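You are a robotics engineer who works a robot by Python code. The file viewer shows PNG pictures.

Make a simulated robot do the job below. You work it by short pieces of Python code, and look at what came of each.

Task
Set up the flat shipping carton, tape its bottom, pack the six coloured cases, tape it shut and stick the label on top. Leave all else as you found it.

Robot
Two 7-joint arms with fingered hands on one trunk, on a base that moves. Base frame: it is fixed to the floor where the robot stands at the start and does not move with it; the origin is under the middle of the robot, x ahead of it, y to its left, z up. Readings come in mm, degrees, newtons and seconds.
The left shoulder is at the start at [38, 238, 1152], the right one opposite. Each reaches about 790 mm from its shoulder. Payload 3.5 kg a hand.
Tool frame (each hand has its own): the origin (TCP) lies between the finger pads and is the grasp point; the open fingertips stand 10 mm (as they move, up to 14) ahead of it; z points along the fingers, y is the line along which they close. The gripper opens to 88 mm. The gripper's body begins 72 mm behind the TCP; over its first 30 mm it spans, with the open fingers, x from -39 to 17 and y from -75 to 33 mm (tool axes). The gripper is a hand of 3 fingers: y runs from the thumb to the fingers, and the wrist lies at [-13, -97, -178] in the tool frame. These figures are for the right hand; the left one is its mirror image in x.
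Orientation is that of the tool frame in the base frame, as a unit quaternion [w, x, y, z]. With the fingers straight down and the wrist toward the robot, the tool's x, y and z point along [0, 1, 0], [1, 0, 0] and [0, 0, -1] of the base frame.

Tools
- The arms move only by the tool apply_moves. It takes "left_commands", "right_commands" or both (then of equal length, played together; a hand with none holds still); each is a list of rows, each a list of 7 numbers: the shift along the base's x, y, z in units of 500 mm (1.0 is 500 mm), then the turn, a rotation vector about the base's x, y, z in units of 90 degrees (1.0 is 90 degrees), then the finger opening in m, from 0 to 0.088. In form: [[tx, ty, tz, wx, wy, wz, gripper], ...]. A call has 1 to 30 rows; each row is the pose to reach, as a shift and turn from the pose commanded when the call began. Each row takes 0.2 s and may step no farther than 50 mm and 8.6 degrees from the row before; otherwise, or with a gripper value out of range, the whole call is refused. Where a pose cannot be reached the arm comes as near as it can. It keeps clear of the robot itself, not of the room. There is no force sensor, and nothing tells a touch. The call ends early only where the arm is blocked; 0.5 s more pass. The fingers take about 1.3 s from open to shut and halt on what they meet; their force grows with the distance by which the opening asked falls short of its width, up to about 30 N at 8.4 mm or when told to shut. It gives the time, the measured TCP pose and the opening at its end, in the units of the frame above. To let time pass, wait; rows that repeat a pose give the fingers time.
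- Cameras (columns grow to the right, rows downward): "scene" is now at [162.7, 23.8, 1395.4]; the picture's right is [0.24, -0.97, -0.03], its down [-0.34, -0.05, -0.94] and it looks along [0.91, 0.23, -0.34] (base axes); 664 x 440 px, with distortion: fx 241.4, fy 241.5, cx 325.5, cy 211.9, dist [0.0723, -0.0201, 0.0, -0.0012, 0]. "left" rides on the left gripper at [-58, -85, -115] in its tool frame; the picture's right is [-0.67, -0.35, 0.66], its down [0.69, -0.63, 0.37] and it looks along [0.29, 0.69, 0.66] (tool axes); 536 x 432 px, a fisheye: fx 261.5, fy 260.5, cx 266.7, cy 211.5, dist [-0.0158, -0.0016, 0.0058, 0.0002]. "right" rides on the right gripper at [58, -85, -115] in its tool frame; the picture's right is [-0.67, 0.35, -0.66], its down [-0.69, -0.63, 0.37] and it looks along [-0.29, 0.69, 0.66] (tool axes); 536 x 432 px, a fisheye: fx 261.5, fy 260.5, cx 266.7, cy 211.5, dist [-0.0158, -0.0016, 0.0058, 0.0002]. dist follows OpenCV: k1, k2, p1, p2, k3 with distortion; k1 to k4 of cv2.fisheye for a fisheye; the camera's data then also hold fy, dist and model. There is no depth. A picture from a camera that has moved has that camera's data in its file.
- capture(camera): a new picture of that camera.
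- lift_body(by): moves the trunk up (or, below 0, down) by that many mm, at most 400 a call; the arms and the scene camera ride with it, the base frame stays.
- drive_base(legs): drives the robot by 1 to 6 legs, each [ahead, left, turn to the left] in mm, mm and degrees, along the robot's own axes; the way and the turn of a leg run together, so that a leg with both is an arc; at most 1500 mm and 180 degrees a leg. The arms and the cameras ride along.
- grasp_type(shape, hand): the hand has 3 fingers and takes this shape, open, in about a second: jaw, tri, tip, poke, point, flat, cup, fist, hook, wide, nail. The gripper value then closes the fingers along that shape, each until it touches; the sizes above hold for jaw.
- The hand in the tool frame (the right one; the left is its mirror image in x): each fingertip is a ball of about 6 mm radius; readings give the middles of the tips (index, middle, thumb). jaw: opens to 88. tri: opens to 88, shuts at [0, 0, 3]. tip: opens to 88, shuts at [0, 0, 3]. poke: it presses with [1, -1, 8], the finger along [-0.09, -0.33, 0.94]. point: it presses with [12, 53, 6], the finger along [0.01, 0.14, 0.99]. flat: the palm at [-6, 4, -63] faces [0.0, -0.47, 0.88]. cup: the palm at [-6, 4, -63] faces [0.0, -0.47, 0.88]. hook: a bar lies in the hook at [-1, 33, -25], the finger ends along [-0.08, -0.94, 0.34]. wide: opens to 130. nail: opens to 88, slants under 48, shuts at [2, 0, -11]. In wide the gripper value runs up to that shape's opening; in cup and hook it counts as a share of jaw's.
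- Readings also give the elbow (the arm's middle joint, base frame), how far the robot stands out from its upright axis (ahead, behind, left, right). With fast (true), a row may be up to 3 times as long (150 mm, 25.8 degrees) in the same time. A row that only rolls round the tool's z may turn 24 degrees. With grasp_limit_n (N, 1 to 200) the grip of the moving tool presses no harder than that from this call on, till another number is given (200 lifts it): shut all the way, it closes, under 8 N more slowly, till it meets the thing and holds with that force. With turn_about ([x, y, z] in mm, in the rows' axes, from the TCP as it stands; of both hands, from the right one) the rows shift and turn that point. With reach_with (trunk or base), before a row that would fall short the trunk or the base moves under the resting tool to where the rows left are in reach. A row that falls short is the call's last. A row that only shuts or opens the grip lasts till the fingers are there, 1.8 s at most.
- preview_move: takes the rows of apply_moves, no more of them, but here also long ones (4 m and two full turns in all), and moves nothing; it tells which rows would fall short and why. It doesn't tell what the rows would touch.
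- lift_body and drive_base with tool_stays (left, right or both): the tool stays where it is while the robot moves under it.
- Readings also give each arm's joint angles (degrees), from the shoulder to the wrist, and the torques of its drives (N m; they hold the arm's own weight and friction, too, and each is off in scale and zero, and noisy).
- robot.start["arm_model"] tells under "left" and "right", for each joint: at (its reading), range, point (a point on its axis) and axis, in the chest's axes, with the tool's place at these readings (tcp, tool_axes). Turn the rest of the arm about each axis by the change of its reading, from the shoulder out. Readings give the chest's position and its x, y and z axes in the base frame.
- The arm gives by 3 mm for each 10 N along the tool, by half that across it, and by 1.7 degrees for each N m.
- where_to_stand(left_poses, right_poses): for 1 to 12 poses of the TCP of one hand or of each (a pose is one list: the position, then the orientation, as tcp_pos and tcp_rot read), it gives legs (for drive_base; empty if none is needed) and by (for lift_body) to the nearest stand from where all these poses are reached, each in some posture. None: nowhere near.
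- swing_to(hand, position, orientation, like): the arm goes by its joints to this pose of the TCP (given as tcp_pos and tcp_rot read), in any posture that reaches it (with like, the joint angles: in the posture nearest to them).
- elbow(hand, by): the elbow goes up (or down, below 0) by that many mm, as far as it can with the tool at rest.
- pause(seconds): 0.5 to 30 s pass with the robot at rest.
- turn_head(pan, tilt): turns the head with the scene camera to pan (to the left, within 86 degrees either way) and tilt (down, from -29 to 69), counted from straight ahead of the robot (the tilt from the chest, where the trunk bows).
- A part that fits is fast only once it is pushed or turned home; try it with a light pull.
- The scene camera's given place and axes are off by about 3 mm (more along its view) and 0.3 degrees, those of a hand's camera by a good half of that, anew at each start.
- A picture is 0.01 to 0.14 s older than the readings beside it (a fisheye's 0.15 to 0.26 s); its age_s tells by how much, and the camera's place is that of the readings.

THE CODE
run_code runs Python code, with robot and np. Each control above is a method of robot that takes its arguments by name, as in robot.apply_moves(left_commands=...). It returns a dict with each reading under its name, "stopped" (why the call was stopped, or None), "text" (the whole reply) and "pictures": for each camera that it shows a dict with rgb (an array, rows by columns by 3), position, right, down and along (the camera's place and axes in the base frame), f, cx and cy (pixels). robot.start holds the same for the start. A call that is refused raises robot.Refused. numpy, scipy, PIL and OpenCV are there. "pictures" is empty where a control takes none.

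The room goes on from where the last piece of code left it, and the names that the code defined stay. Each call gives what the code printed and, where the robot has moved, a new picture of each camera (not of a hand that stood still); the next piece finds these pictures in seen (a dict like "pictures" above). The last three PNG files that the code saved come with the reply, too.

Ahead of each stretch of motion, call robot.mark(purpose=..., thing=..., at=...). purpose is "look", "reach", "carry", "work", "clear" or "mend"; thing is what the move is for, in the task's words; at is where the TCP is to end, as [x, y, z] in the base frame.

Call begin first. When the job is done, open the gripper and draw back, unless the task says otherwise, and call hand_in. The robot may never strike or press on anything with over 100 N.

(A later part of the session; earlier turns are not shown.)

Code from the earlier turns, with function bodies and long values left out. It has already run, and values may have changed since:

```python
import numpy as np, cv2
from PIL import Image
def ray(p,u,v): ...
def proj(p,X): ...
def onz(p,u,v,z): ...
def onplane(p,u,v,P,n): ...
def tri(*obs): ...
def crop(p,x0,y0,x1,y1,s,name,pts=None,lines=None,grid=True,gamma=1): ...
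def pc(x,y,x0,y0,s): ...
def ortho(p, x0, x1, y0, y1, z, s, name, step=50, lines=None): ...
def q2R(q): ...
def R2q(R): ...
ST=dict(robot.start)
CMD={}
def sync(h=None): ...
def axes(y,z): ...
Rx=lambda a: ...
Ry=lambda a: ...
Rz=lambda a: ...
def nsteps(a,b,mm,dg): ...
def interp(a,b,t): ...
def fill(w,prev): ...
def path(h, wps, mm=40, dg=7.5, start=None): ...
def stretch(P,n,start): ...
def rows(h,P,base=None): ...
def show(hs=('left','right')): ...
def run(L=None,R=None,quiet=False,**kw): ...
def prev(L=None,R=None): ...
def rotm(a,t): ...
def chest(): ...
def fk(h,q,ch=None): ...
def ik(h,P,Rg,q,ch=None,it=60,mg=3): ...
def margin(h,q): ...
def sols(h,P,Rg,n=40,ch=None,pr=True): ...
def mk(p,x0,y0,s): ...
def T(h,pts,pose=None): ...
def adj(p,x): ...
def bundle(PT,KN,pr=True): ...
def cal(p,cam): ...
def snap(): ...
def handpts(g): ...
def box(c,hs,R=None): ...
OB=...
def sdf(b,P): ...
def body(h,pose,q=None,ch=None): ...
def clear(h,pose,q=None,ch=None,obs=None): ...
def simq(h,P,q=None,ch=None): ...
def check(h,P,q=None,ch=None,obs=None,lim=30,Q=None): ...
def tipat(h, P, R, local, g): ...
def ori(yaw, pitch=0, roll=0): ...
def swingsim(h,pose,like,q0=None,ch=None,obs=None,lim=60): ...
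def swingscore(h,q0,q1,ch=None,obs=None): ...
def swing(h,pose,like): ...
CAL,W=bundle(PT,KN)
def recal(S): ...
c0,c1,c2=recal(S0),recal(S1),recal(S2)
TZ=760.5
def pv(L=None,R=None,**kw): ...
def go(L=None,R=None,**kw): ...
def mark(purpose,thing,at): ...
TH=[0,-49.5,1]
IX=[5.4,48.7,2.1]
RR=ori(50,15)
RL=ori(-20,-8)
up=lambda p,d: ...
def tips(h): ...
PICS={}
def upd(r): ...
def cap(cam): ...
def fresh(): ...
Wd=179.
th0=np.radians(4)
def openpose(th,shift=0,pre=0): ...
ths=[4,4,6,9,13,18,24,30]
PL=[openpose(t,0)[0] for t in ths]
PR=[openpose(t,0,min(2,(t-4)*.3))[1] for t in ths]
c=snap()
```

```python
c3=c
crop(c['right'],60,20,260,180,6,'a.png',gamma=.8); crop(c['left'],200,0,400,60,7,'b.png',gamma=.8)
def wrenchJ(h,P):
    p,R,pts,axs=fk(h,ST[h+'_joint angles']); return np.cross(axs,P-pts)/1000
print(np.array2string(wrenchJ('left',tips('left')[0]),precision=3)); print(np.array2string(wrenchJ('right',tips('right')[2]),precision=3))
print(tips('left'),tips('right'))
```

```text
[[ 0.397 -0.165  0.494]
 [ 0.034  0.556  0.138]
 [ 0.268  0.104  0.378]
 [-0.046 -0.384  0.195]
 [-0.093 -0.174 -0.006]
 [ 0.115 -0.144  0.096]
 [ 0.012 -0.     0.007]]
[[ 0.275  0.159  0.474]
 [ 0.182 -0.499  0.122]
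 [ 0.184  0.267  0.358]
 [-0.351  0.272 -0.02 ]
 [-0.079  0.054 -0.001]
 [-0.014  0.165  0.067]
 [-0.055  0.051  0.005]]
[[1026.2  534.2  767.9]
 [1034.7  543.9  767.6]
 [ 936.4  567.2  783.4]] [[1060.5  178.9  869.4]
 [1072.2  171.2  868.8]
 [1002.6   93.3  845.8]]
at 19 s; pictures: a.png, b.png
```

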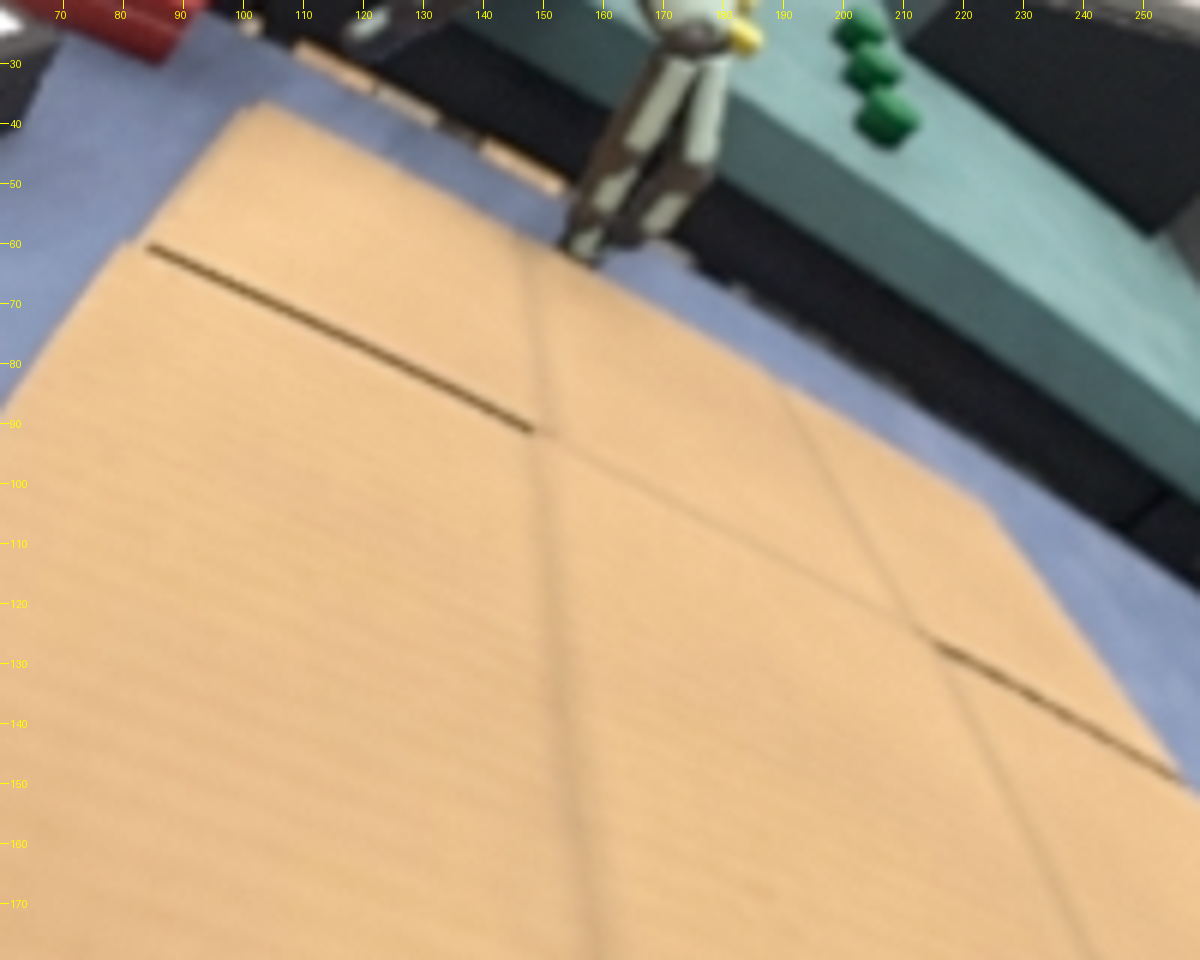

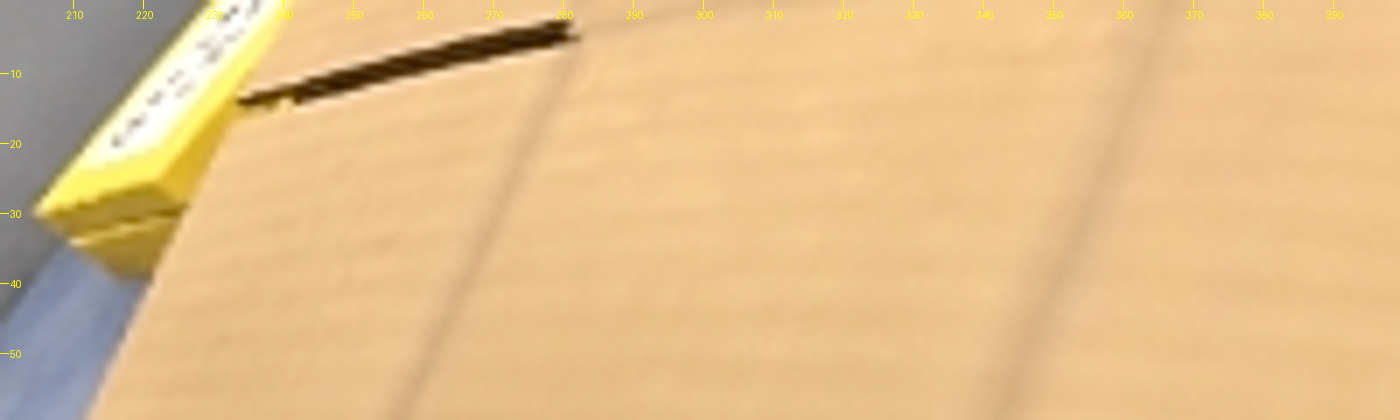

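```python
a=mk(c['scene'],185,155,7); b=mk(c['right'],60,20,6); b2=mk(c['right'],0,250,4); l=mk(c['left'],170,0,4); l2=mk(c['left'],200,0,7)
An=tri(a(148,577),b(522,233),l(432,864)); Af=tri(a(207,400),b(783,385),l(167,678))
Bn=tri(a(571,512),b(535,431)); Bf=tri(a(601,328),b(932,644),l2(575,29))
Cn=tri(a(1228,424),b2(783,348)); Cfr=tri(a(1168,96),b2(1417,216)); 
print(An,Af,Bn,Bf,Cn,Cfr,sep='\n')
Am=(An[0]+Af[0])/2;Bm=(Bn[0]+Bf[0])/2;Cm=(Cn[0]+Cfr[0])/2
ang=lambda p,q:np.degrees(np.arctan2(q[2]-p[2],p[1]-q[1]))
print(ang(Am,Bm),ang(Bm,Cm))
```

```text
(array([1008.4,  529. ,  770.5]), [0.5, 0.3, 1.2])
(array([1106. ,  526.8,  767.9]), [0.5, 0.9, 0.3])
(array([999.7, 355. , 807.5]), [0.6, 1.5])
(array([1101. ,  351.4,  805.5]), [0.1, 0.3, 0.3])
(array([994. ,  99.7, 846.2]), [1.0, 5.2])
(array([1185.4,   96.2,  849.5]), [0.1, 0.3])
12.068057730108956 9.194232841655454
at 19 s; pictures: none, as the robot has not moved
```

```python
p0=cap('right'); l0=cap('left')
PR=path('right',[up(CMD['right'],[0,7,-1.5])+[3.6]])
r=go(R=PR+[PR[-1]]); show(['left']); print(ST['left_fingertips'],ST['right_fingertips'],ST['left_joint torques'],ST['right_joint torques'])
p1=cap('right'); l1=cap('left')
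Image.fromarray(np.hstack([l0['rgb'][:300,170:],l1['rgb'][:300,170:]])).resize((1464,600),Image.BICUBIC).save('a.png')
```

```text
right pos [1033.2  143.2  857.5] err [-2.  -6.3  0.5] [-0.9  0.3  0.6] w 83.3 q [  87.3   54.8 -100.3   92.2   65.9  -10.8   32.8] elbow [ 789. -156. 1153.]
base [455.0, 233.8, 0.7] chest [470.1, 233.6, 1148.4] t 20.1
left pos [984.5 553.4 776.9] err [-0.3  5.9 -1. ] [0.6 0.  1.2] w 87.6 q [ 35.3  55.6 -33.1  90.5  74.  -69.   29.7] elbow [657.5 696.8 998.8]
base [455.0, 233.8, 0.7] chest [470.1, 233.6, 1148.4] t 20.1
[[-3.2, 49.1, 1.6], [9.4, 51.2, 3.0], [-1.1, -50.5, 1.2]] [[5.3, 49.3, 1.9], [-8.6, 50.6, 3.0], [0.8, -50.8, 1.3]] [11.98, 0.74, 3.54, 7.94, 2.45, 1.85, -0.07] [17.26, -1.92, 7.64, 2.74, 0.57, 3.18, 0.9]
at 20 s; pictures: scene, right, a.png
```

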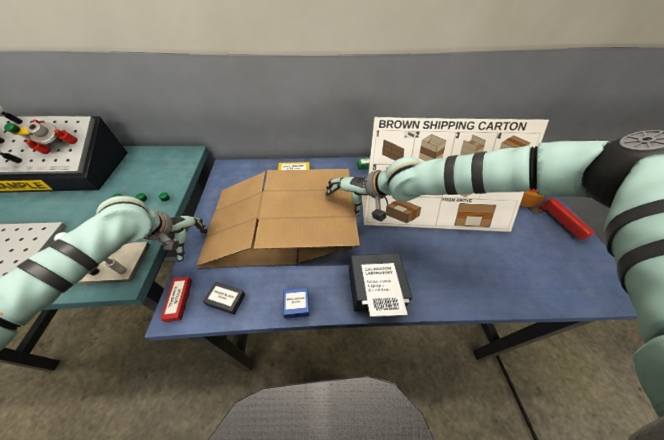

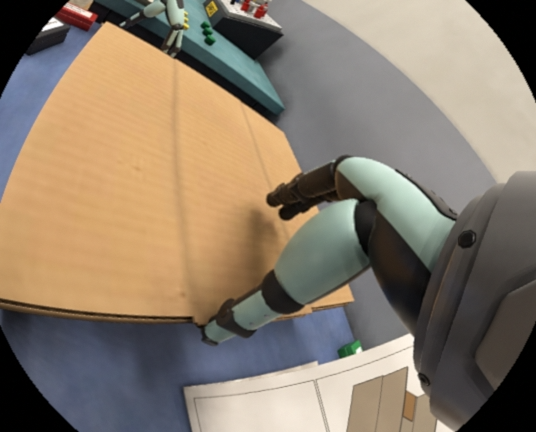

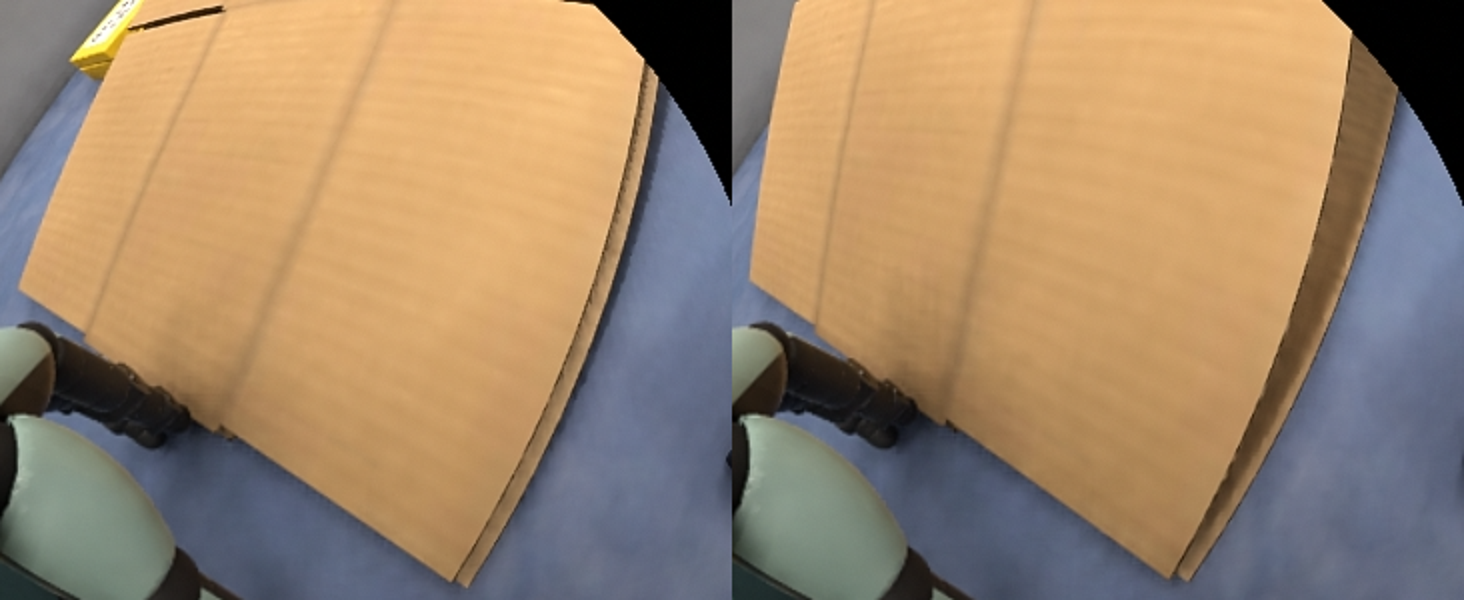

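```python
r=upd(robot.pause(seconds=0.5)); show(); print(ST['left_fingertips'],ST['right_fingertips'],ST['left_joint torques'],ST['right_joint torques'])
c=fresh(); print(tips('left'),tips('right'))
crop(c['scene'],185,155,385,280,7,'a.png'); crop(c['right'],100,250,380,400,5,'b.png',gamma=.8)
```

```text
left pos [984.9 553.7 776.9] err [ 0.1  6.2 -1. ] [ 0.8 -0.1  1.4] w 87.4 q [ 35.3  55.6 -33.1  90.5  73.8 -69.1  30. ] elbow [657.5 696.8 998.8]
right pos [1033.2  143.5  857.5] err [-2.  -6.   0.5] [-0.9  0.2  0.7] w 87.8 q [  87.4   54.8 -100.4   92.2   66.   -10.7   32.8] elbow [ 790.  -154.8 1154.9]
base [455.0, 233.8, 0.7] chest [470.1, 234.0, 1148.4] t 20.6
[[-4.1, 49.1, 2.1], [9.4, 51.2, 3.0], [-1.1, -50.5, 1.2]] [[5.3, 49.3, 1.9], [-8.6, 50.6, 3.0], [0.8, -50.8, 1.3]] [11.98, -1.1, 3.13, 8.78, 2.89, 2.09, -0.1] [17.78, -2.37, 7.3, 3.22, 0.57, 3.43, 0.96]
[[1029.4  534.6  767.8]
 [1035.6  546.7  766.8]
 [ 937.   568.5  782.9]] [[1059.6  184.3  867.7]
 [1071.3  176.7  867. ]
 [1001.7  106.1  843.8]]
at 21 s; pictures: scene, right, a.png, b.png
```

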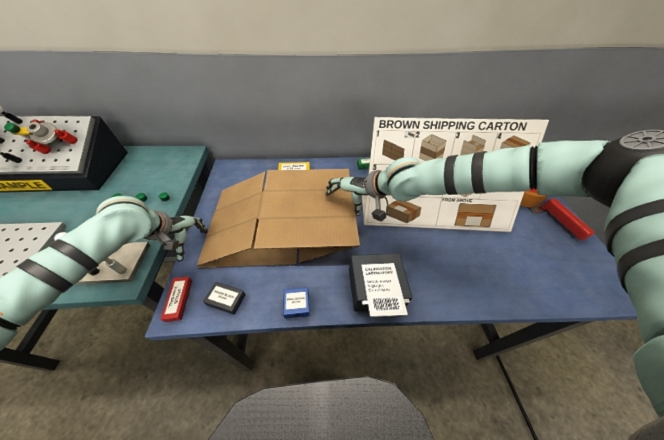

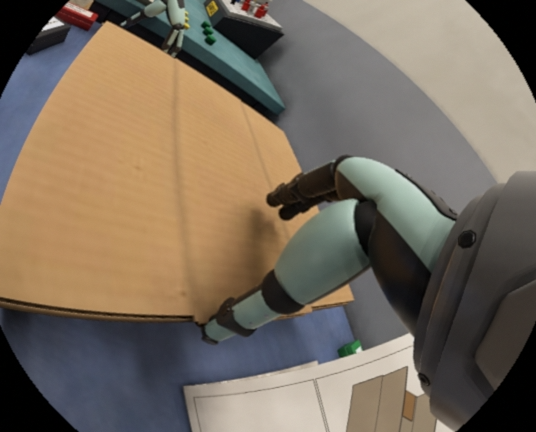

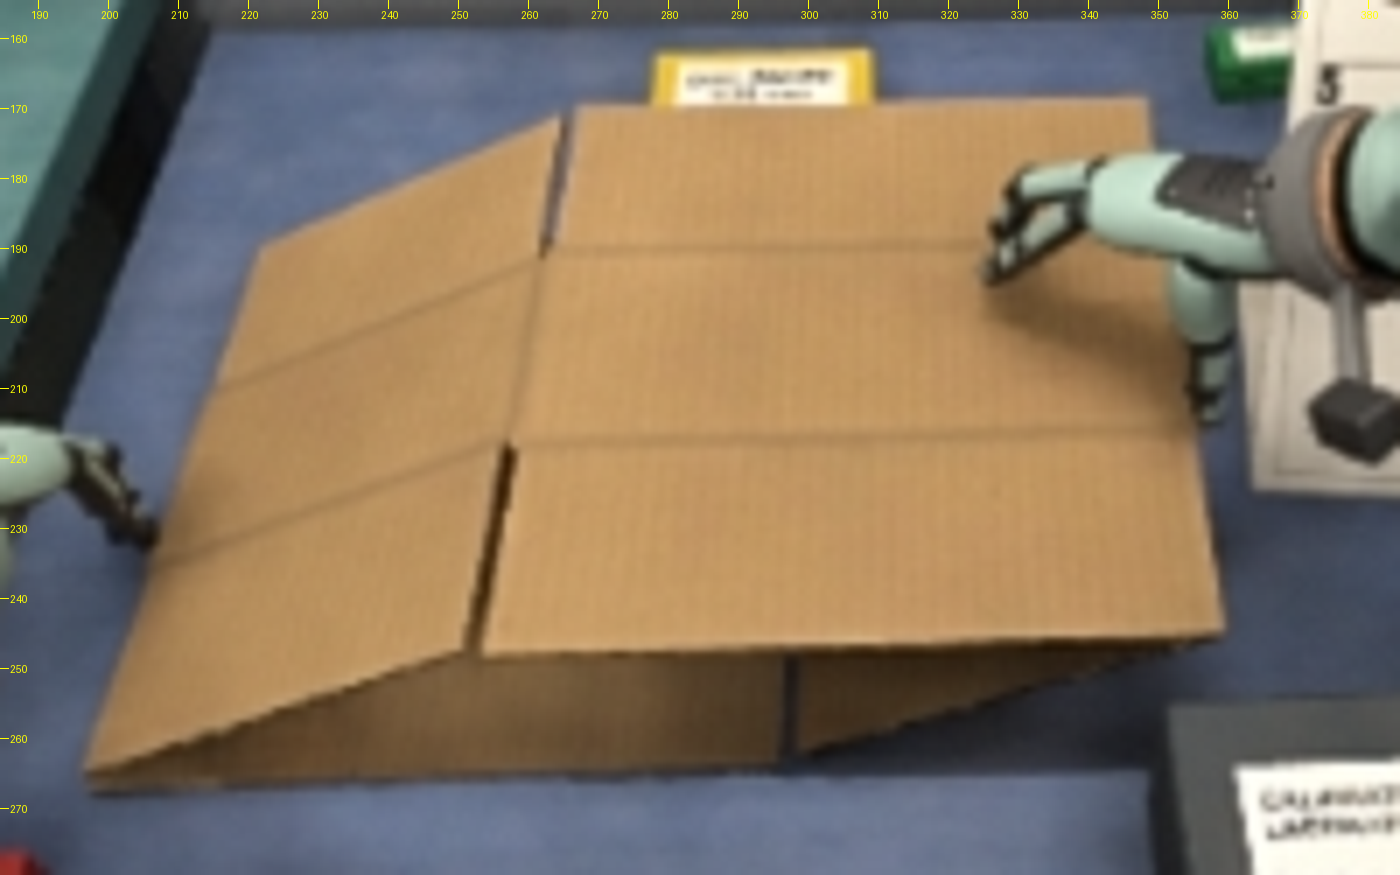

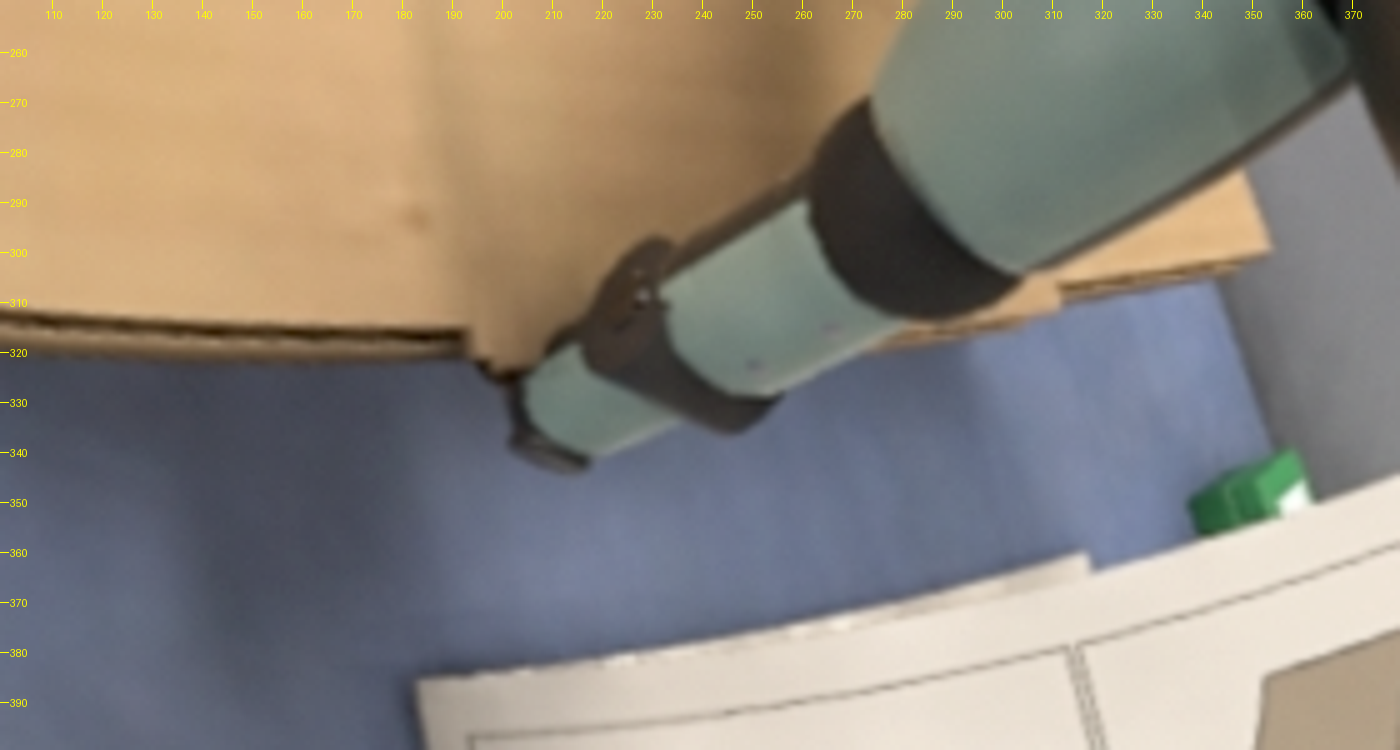

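```python
def lowtip(h,P,R,local,z,g=.088):
    p=tipat(h,P,R,local,g); t=T(h,[[5.4,48.7,2.1],[-9.4,51.2,3],[0,-50,1.2]],p); p[0][2]+=z-t[:,2].min(); return p
def openpose2(th):
    t=np.radians(th); s=np.clip((th-30)/55,0,1); s=s*s*(3-2*s); yL=526-48*s
    bR=[1004+0.025*Wd*(np.cos(np.radians(30))-np.cos(t)),yL-6-258-Wd*np.cos(t)-4.5,764+(Wd-2)*np.sin(t)-5-3*s]
    return lowtip('left',[1028,yL,0],Rx(-9*s)*ori(-20-18*s,-8+2*s),IX,TZ+7.5),tipat('right',bR,RR,TH,.088)
ths=[33,37,42,47,53,59,65,71,77,82,86,89,90]
PL=[openpose2(t)[0] for t in ths]; PR=[openpose2(t)[1] for t in ths]
check('left',PL);check('right',PR)
for t,p in list(zip(ths,PL))[-5:]:
    yA=T('left',[IX],p)[0][1]-6; n=np.array([0,np.sin(np.radians(t)),np.cos(np.radians(t))]); P_,r_,tg=body('left',p); d=(P_-[0,yA,764])@n-r_; print(t,d.min().round(1),tg[d.argmin()],T('left',[IX],p)[0])
```

```text
left n 13 ik err 0.001 @ 3 margin 54 qend [ 36.  50. -30.  81.  94. -63.  -5.]
  clear: {'table': (1, 'mid', 10), 'pegs': (11, 'fore', 10)}
right n 13 ik err 0.001 @ 4 margin 46 qend [ 98.  45. -96.  91.  71. -24.  46.]
  clear: {}
77 0.2 index [1028.   480.8  770.7]
82 -0.3 index [1028.   478.4  770.7]
86 -1.6 index [1028.   478.   770.7]
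89 -3.6 index [1028.   478.   770.7]
90 -4.3 index [1028.   478.   770.7]
at 21 s; pictures: none, as the robot has not moved
```

```python
def openpose2(th):
    t=np.radians(th); s=np.clip((th-30)/55,0,1); s=s*s*(3-2*s); yL=526-52*s
    bR=[1004+0.025*Wd*(np.cos(np.radians(30))-np.cos(t)),yL-6-258-Wd*np.cos(t)-4.5-4*s,764+(Wd-2)*np.sin(t)-5-3*s]
    return lowtip('left',[1028,yL,0],Rx(-4*s)*ori(-20-15*s,-8),IX,TZ+7.5),tipat('right',bR,RR,TH,.088)
PL=[openpose2(t)[0] for t in ths]; PR=[openpose2(t)[1] for t in ths]
check('left',PL)
mark('work','flat shipping carton',PR[-1][0])
r=go(PL,PR); print(ST['left_fingertips'],ST['right_fingertips'],ST['left_joint torques'],ST['right_joint torques']); print(tips('left'),tips('right'))
```

```text
left n 13 ik err 0.001 @ 5 margin 54 qend [ 39.  51. -34.  85.  85. -67.   8.]
  clear: {'table': (1, 'mid', 10)}
left pos [991.4 506.9 776.8] err [-0.4  0.4  0.2] [-0.   0.1  0.1] w 85.4 q [ 38.3  51.7 -34.   86.3  85.2 -67.2   9.3] elbow [671.2 683.4 990.8]
right pos [1038.6  237.4  945.9] err [ 0.2 -0.5 -0.9] [-0.2  0.   0. ] w 87.5 q [ 98.2  47.2 -96.1  92.9  71.  -23.9  45.6] elbow [ 811.7 -108.8 1196.5]
base [454.9, 233.7, 0.7] chest [470.8, 234.0, 1148.3] t 23.7
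[[-8.3, 43.1, 4.0], [9.4, 51.2, 3.0], [-1.1, -50.5, 1.2]] [[5.3, 49.3, 1.9], [-8.6, 50.6, 3.0], [-0.4, -49.7, 1.2]] [10.19, 7.51, 5.09, 2.69, 0.12, 0.24, -0.02] [17.07, 3.4, 6.14, -0.21, -0.06, 0.62, 0.11]
[[1021.2  475.4  769. ]
 [1038.   485.2  768.2]
 [ 949.6  535.   780.7]] [[1065.5  277.7  956.7]
 [1077.1  269.9  956. ]
 [1008.2  200.6  932. ]]
at 24 s; pictures: scene, right, left
```

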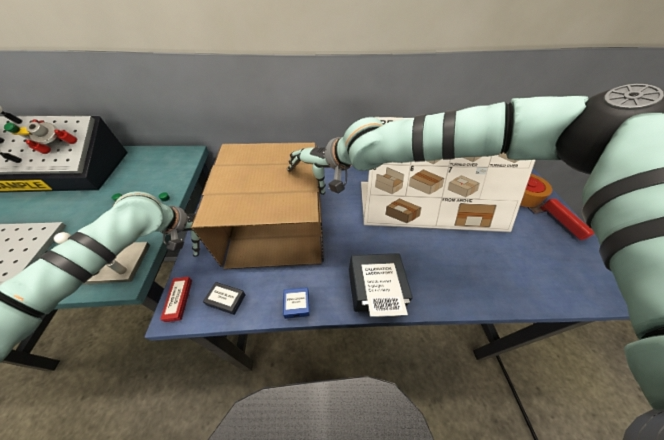

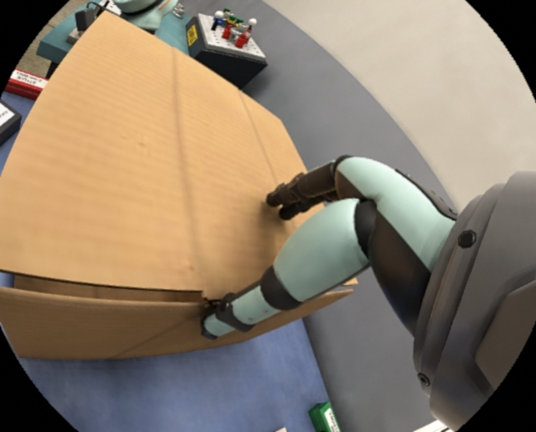

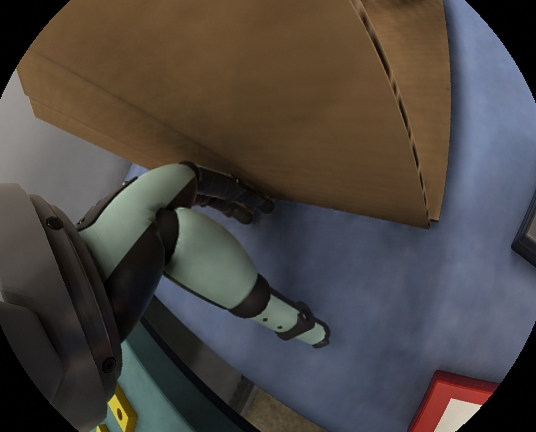

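```python
c=snap(); c4=c
crop(c['scene'],180,130,350,280,7,'a.png',gamma=.8); crop(c['right'],0,0,400,400,3,'b.png',gamma=.8); crop(c['scene'],500,160,610,250,10,'c.png',gamma=.8)
```

```text
at 24 s; pictures: a.png, b.png, c.png
```

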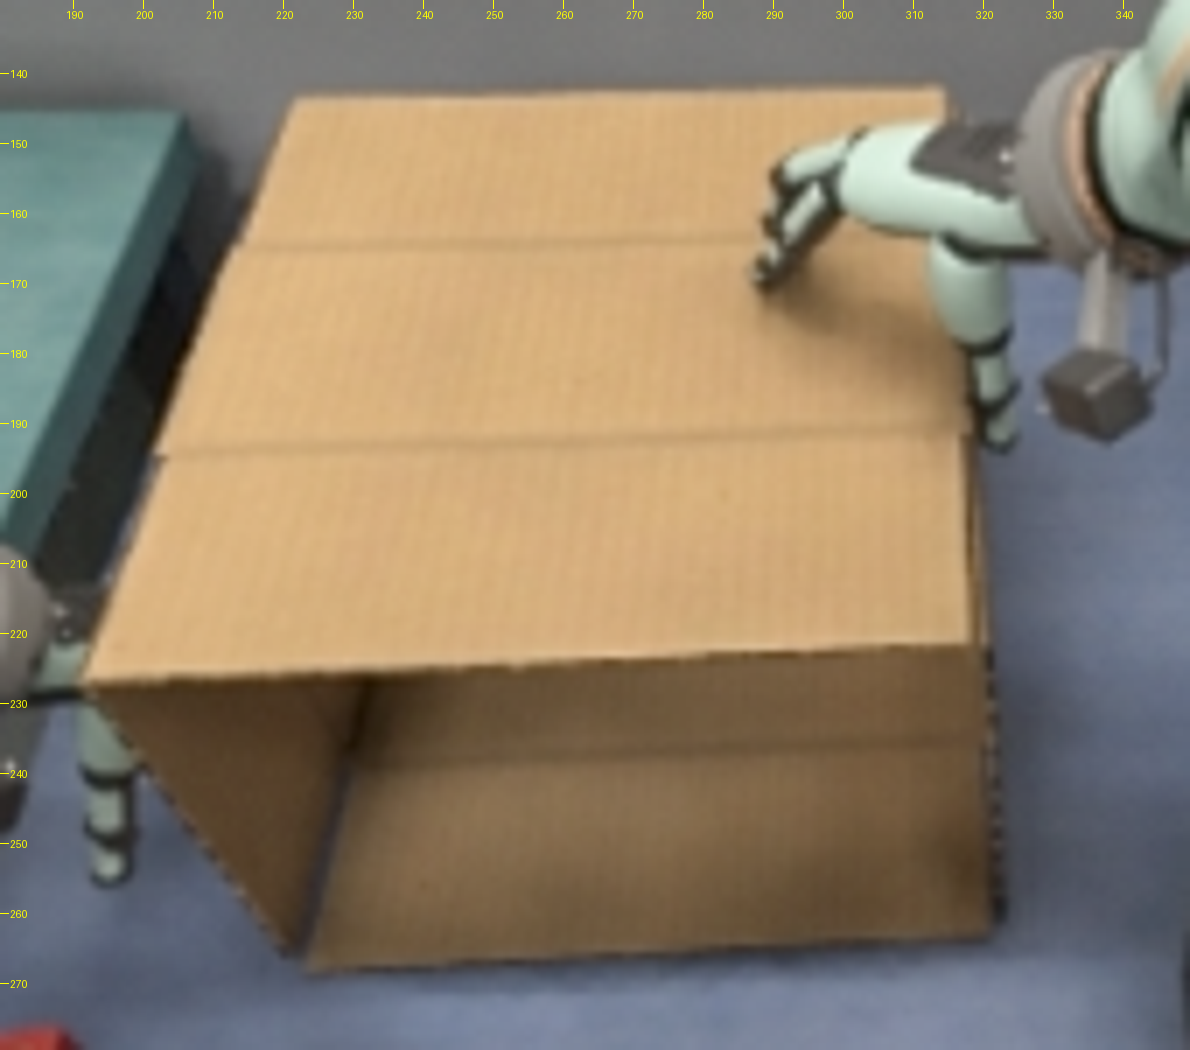

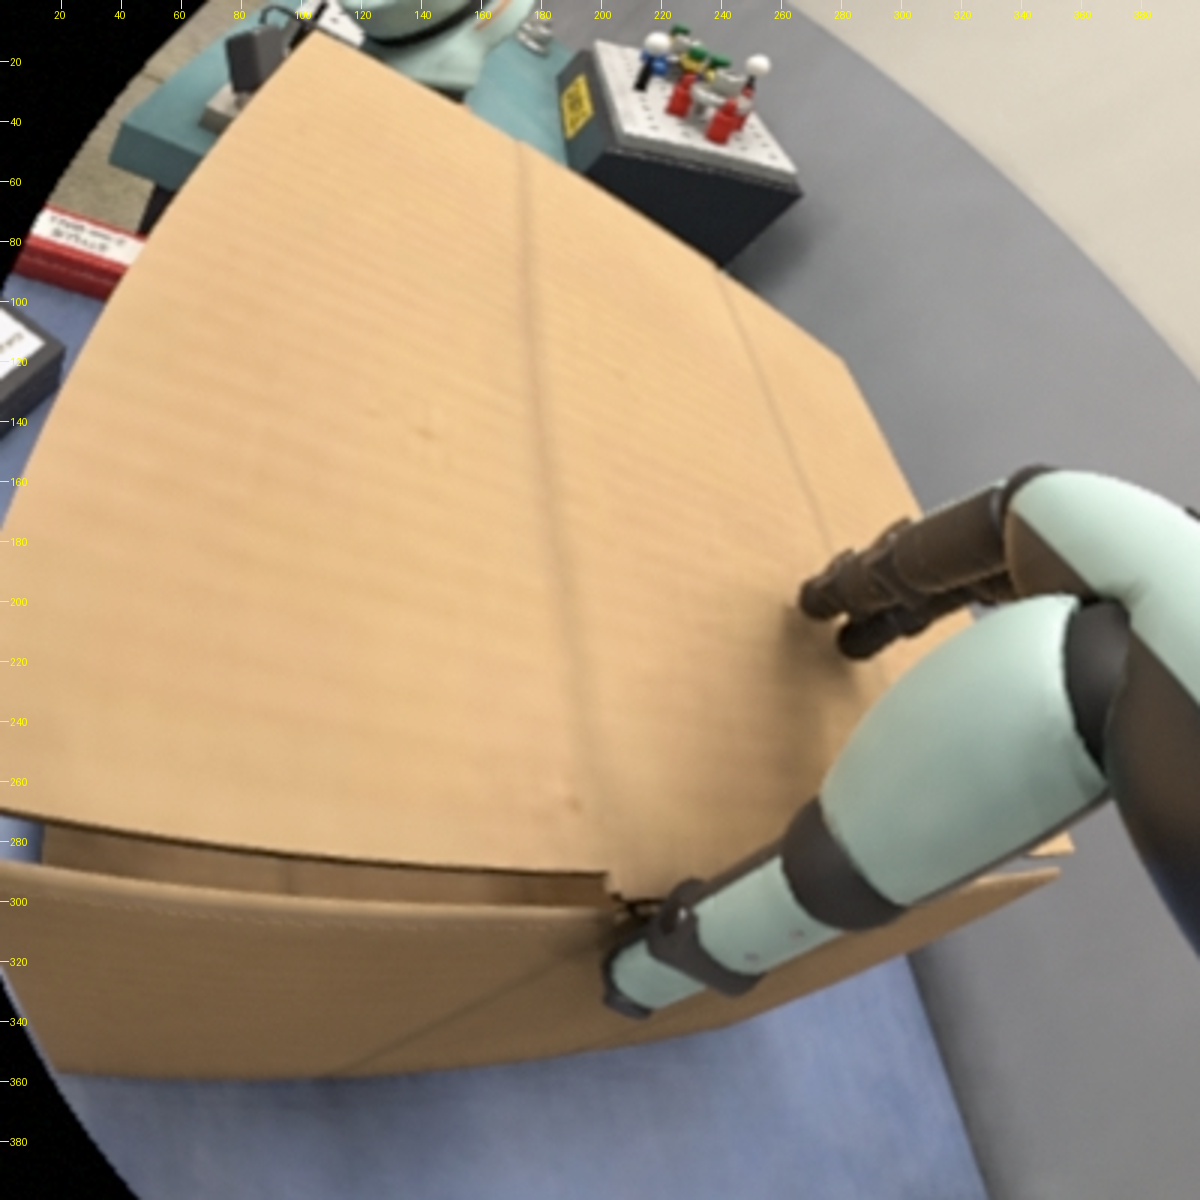

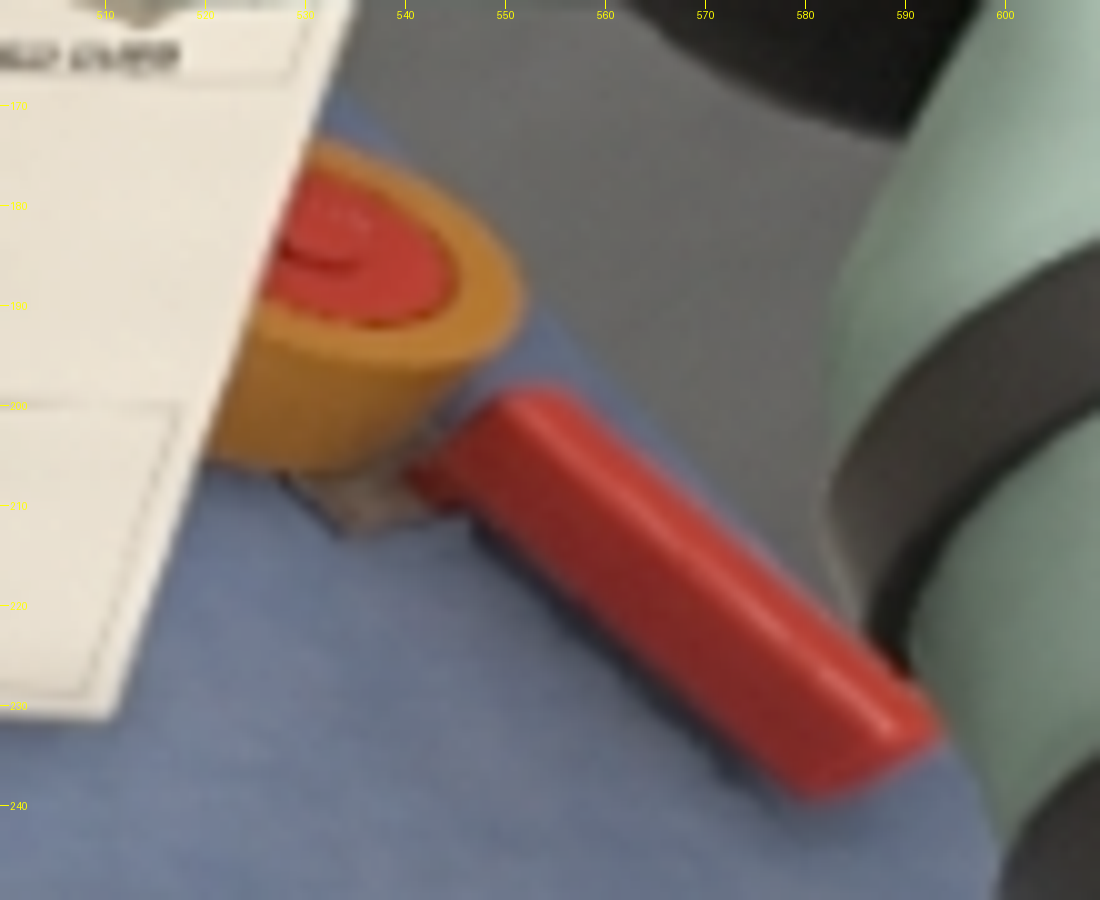

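```python
a=mk(c['scene'],180,130,7); b=mk(c['right'],0,0,3); l=lambda u,v:(c['left'],u,v)
for n,o in dict(topNearL=(a(84,683),b(315,28)),topCreaseNL=(a(154,456),b(520,141)),topCreaseFL=(a(233,246),b(719,269)),topFarL=(a(296,98),b(845,361)),topFarR=(a(945,86),b(1075,851)),topCreaseNR=(a(963,433),b(606,872)),
  botNearL=(a(305,974),l(440,221)),leftflapBot=(a(287,957),l(428,227)),rightflapBot=(a(1000,922),b(56,1072))).items(): print(n,*tri(*o))
print(onz(*a(992,938),763),onz(*a(972,643),941),onz(*a(988,650),937))
g=mk(c['scene'],500,160,10); g0=mk(c0['scene'],470,235,9); g1=mk(c1['right'],200,80,4)
print('hub',tri(g(318,228),g0(388,352)))
print('handle end top-left',tri(g(888,737),g1(697,1244)),'front',tri(g(497,393),g0(530,478),g1(712,1058)))
print('plate corner',tri(g(345,540),g0(437,584),g1(680,1078)))
```

```text
topNearL [909.6 469.1 948.6] [0.3, 0.7]
topCreaseNL [999.8 472.  947.7] [0.1, 0.2]
topCreaseFL [1103.8  469.2  948.3] [0.2, 0.4]
topFarL [1189.3  462.4  950.5] [0.0, 0.0]
topFarR [1186.5  211.6  949.2] [0.5, 1.3]
topCreaseNR [989.7 214.1 952.6] [0.2, 1.4]
botNearL [909.  463.3 766.9] [0.0, 0.1]
leftflapBot [914.3 469.1 771.4] [0.1, 0.6]
rightflapBot [910.6 205.  765.5] [0.8, 2.4]
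[905.8 210.5 763. ] [911.1 215.7 941. ] [911.1 210.8 937. ]
hub (array([1113.6, -455.3,  819. ]), [0.4, 0.3])
handle end top-left (array([ 942.3, -538.1,  769.9]), [2.5, 2.6]) front (array([1061.7, -487.9,  789.9]), [3.0, 2.5, 5.5])
plate corner (array([1027.7, -445.6,  771.7]), [1.7, 0.7, 1.5])
at 24 s; pictures: none, as the robot has not moved
```

```python
def pinchori(h,p): # closing along y, fingers inward; p = pitch below horizontal
    t=np.radians(p); return axes([0,-1 if h=='left' else 1,0],[np.cos(t),0,-np.sin(t)])
PLq=pinchori('left',40)
w1=[np.array([972,525,805.]),ori(-42,-6),.075]
w2=[np.array([900,528,880.]),Ry(-25)*ori(-70,0),.055]
w3=[np.array([872,500,915.]),PLq,.05]
w4=[np.array([880,470,922.]),PLq,.05]
P=path('left',[w1,w2,w3,w4]); 
OB['sleeve']=box([1048,340,854],[141,131,94],Rz(-1))
check('left',P)
for i,p in enumerate(P): print(i,{k:(round(v[0]),v[1]) for k,v in clear('left',p).items() if v[0]<25})
```

```text
left n 14 ik err 0.002 @ 0 margin 9 qend [  4.  66.  -8. 135.  77. -46. -52.]
  clear: {'table': (16, 'mid', 0), 'sleeve': (-4, 'index', 0)}
0 {'table': (16, 'mid'), 'sleeve': (-4, 'index')}
1 {'sleeve': (3, 'index')}
2 {'sleeve': (1, 'index')}
3 {'sleeve': (0, 'index')}
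4 {'sleeve': (-1, 'index')}
5 {'sleeve': (-1, 'index')}
6 {'sleeve': (0, 'index')}
7 {'sleeve': (8, 'mid')}
8 {'sleeve': (5, 'mid')}
9 {'sleeve': (7, 'mid')}
10 {'sleeve': (9, 'mid')}
11 {'sleeve': (15, 'mid')}
12 {'sleeve': (23, 'mid')}
13 {'sleeve': (14, 'mid')}
at 24 s; pictures: none, as the robot has not moved
```

```python
w1=[np.array([972,533,808.]),ori(-40,-6),.075]
w2=[np.array([915,540,870.]),Ry(-22)*ori(-66,0),.055]
w3=[np.array([884,512,905.]),PLq,.05]
w4=[np.array([888,470,912.]),PLq,.05]
P=path('left',[w1+[22],w2,w3,w4]); check('left',P)
print([round(clear('left',p)['sleeve'][0]) for p in P]); print(pv(L=P))
mark('reach','short flap of the carton',w4[0])
r=go(L=path('left',[w1+[16]])); print(ST['right_joint torques'])
c=fresh(); crop(c['scene'],180,130,350,280,7,'a.png',gamma=.8)
```

```text
left n 15 ik err 0.002 @ 2 margin 12 qend [  5.  63.  -9. 132.  77. -47. -54.]
  clear: {'table': (12, 'mid', 0), 'sleeve': (-3, 'index', 0)}
[-3, 5, 13, 11, 11, 11, 12, 14, 9, 7, 8, 9, 12, 8, 6]
every row is in reach
left fingertips at the last pose, as now bent (base frame): [[887.0, 426.0, 905.0], [896.0, 420.0, 917.0], [889.0, 520.0, 911.0]]
left pos [970.6 533.3 808.8] err [-1.4  0.3  0.8] [-0.2  0.   0. ] w 70.5 q [ 35.9  59.  -31.7  93.7  89.8 -69.2   5.8] elbow [ 652.3  707.8 1011.8]
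base [455.0, 233.8, 0.7] chest [470.5, 234.4, 1148.3] t 24.9
[18.58, 3.22, 5.67, -0.23, 0.09, 0.89, 0.14]
at 25 s; pictures: scene, right, left, a.png
```

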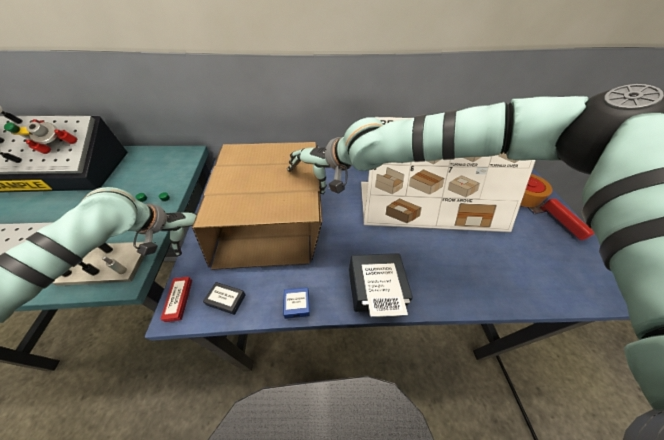

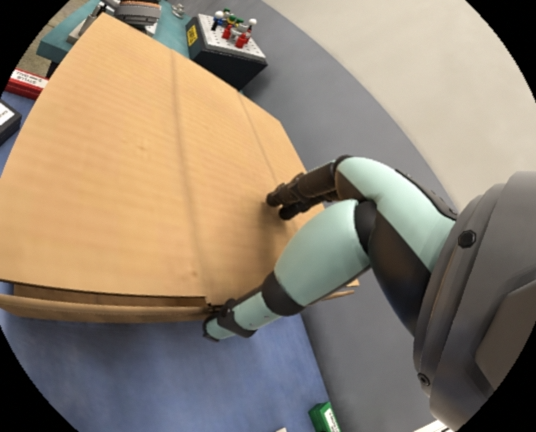

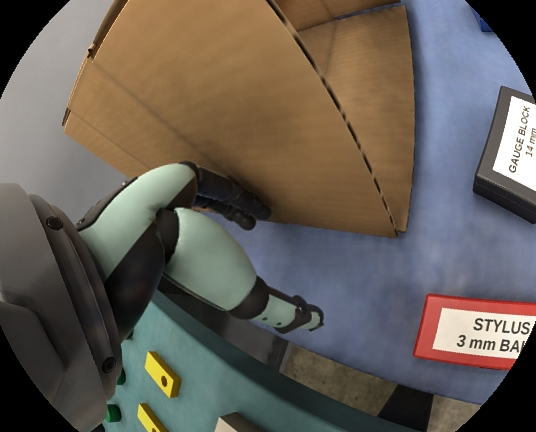

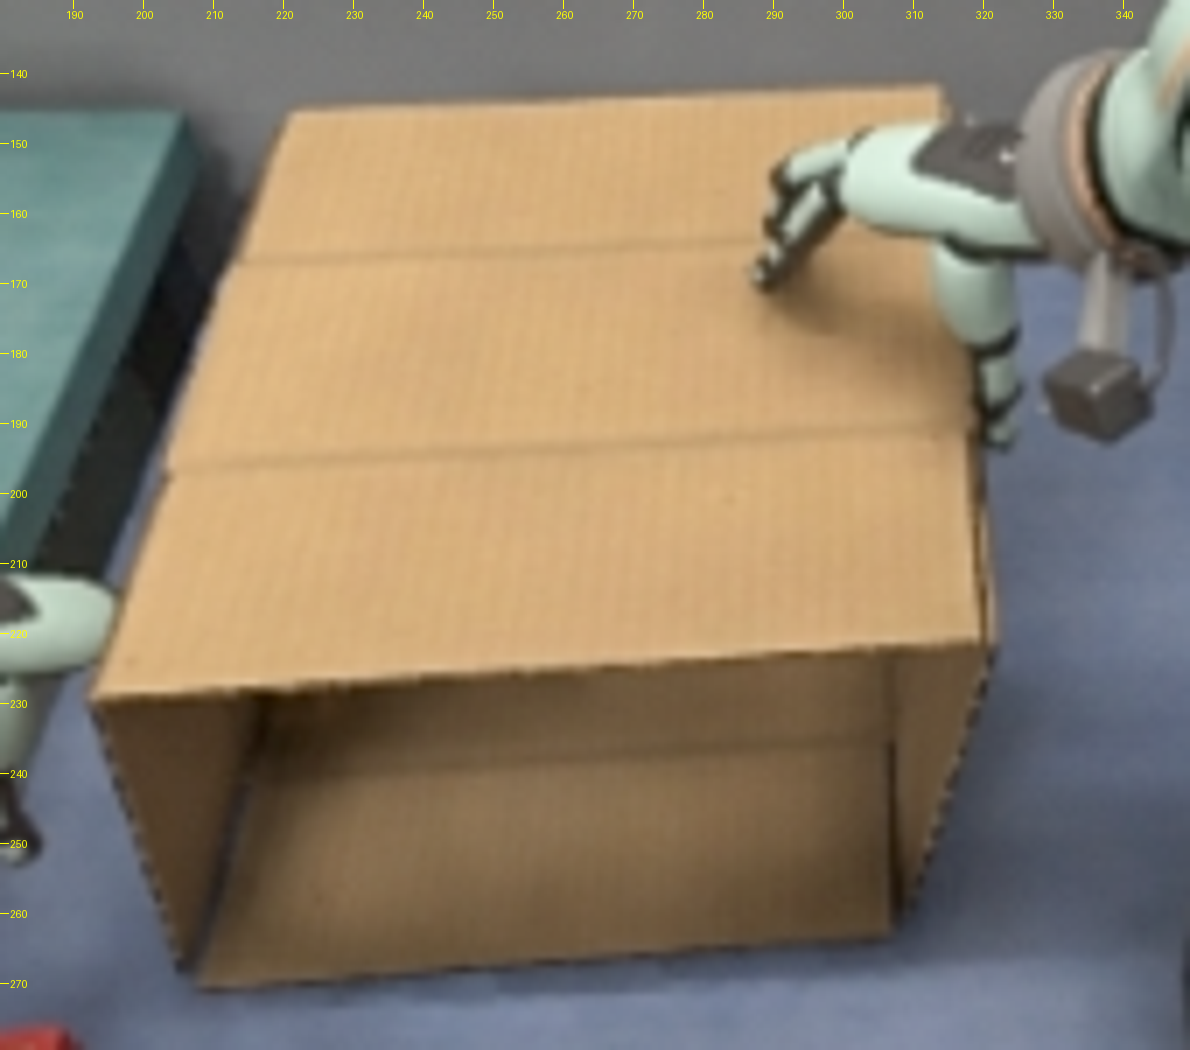

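```python
print(ST['left_fingertips'],ST['left_joint torques']); print(tips('left'))
a=mk(c['scene'],180,130,7)
crop(c['left'],40,0,440,260,3,'a.png',gamma=.6)
for n,o in dict(botNearL=(a(197,992),(c['left'],407,231)),leftflapBot=(a(180,970),(c['left'],394,236)),botNearR=(a(890,935),(c['left'],405,5))).items(): print(n,*tri(*o))
print(onz(*a(90,700),946),onz(*a(981,641),948))
```

```text
[[-3.9, 31.2, 5.1], [9.0, 39.1, 4.2], [-0.8, -26.6, 4.2]] [10.28, 7.1, 5.07, 2.96, 0.36, 0.51, 0.08]
[[ 991.5  510.7  800.5]
 [1005.8  515.5  800.6]
 [ 949.5  550.   807.4]]
botNearL [908.  499.8 766.3] [1.2, 4.1]
leftflapBot [914.6 505.1 772.2] [1.3, 4.6]
botNearR [907.3 249.1 769.9] [0.4, 0.9]
[904.5 467.3 946. ] [906.2 213.5 948. ]
at 25 s; pictures: a.png
```

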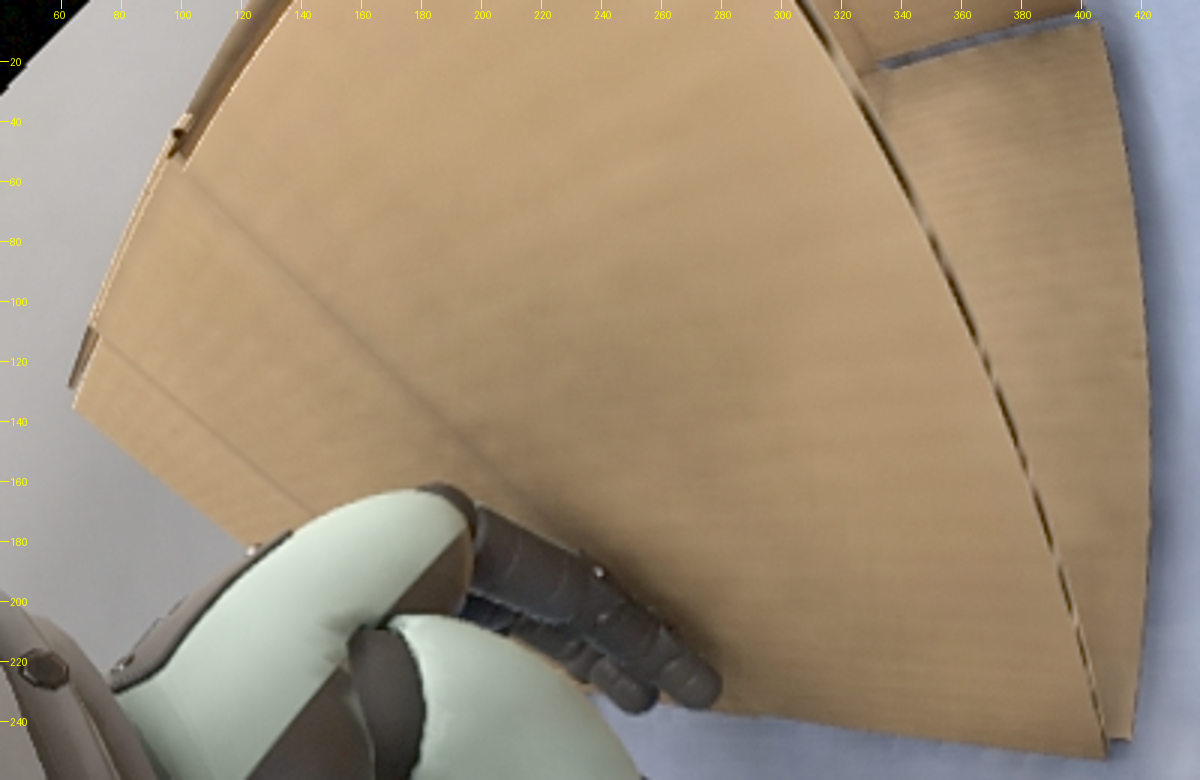

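```python
pL=lowtip('left',[1020,510,0],ori(-30,-8),IX,TZ+7.5)
def thumbpose(th,yA,pitch=15,deep=14):
    t=np.radians(th); yD=yA-262
    C_=np.array([yD-183*np.cos(t),764+183*np.sin(t)]); u=np.array([-np.cos(t),np.sin(t)]); n=np.array([-np.sin(t),-np.cos(t)])
    b_=C_-deep*u+6.5*n
    return tipat('right',[1008,b_[0],b_[1]],ori(50,pitch),TH,.088)
print(T('right',[TH],thumbpose(79,505)),tips('right')[2])
PL=path('left',[pL+[18]]); check('left',PL)
PR=[thumbpose(t,504,p,d) for t,p,d in((78,16,13),(76,18,12),(73,20,12),(69,22,12),(65,23,12),(62,24,12))]
mark('work','flat shipping carton',PR[-1][0])
r=go(PL,PR); print(ST['left_joint torques'],ST['right_joint torques'],ST['left_fingertips'])
c=fresh(); crop(c['scene'],180,130,370,280,6,'a.png',gamma=.8)
```

```text
[[1008.   204.4  928.7]] [1009.   201.4  931.8]
left n 2 ik err 0.0 @ 0 margin 53 qend [ 36.  55. -34.  89.  81. -68.  15.]
  clear: {'table': (1, 'mid', 1), 'sleeve': (18, 'index', 0)}
left pos [979.7 539.5 778.2] err [-1.5  0.9  0.1] [-0.1 -0.1  0. ] w 86.0 q [ 36.2  55.8 -33.9  89.9  81.2 -67.9  16.2] elbow [655.2 698.5 999.3]
right pos [1036.9  190.   932.9] err [ 0.1 -0.3 -0.1] [-0.2  0.3  0.1] w 78.2 q [ 84.   56.2 -86.   98.7  52.  -17.5  48.4] elbow [ 783.6 -165.1 1150.5]
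base [455.0, 233.8, 0.7] chest [470.6, 234.1, 1148.3] t 27.2
[10.26, 7.51, 5.08, 2.43, 0.07, 0.2, 0.02] [17.26, 3.39, 5.95, -0.17, 0.03, 0.53, 0.12] [[-5.4, 52.8, 0.8], [10.3, 50.2, 3.8], [0.5, -50.0, 1.2]]
at 28 s; pictures: scene, right, left, a.png
```

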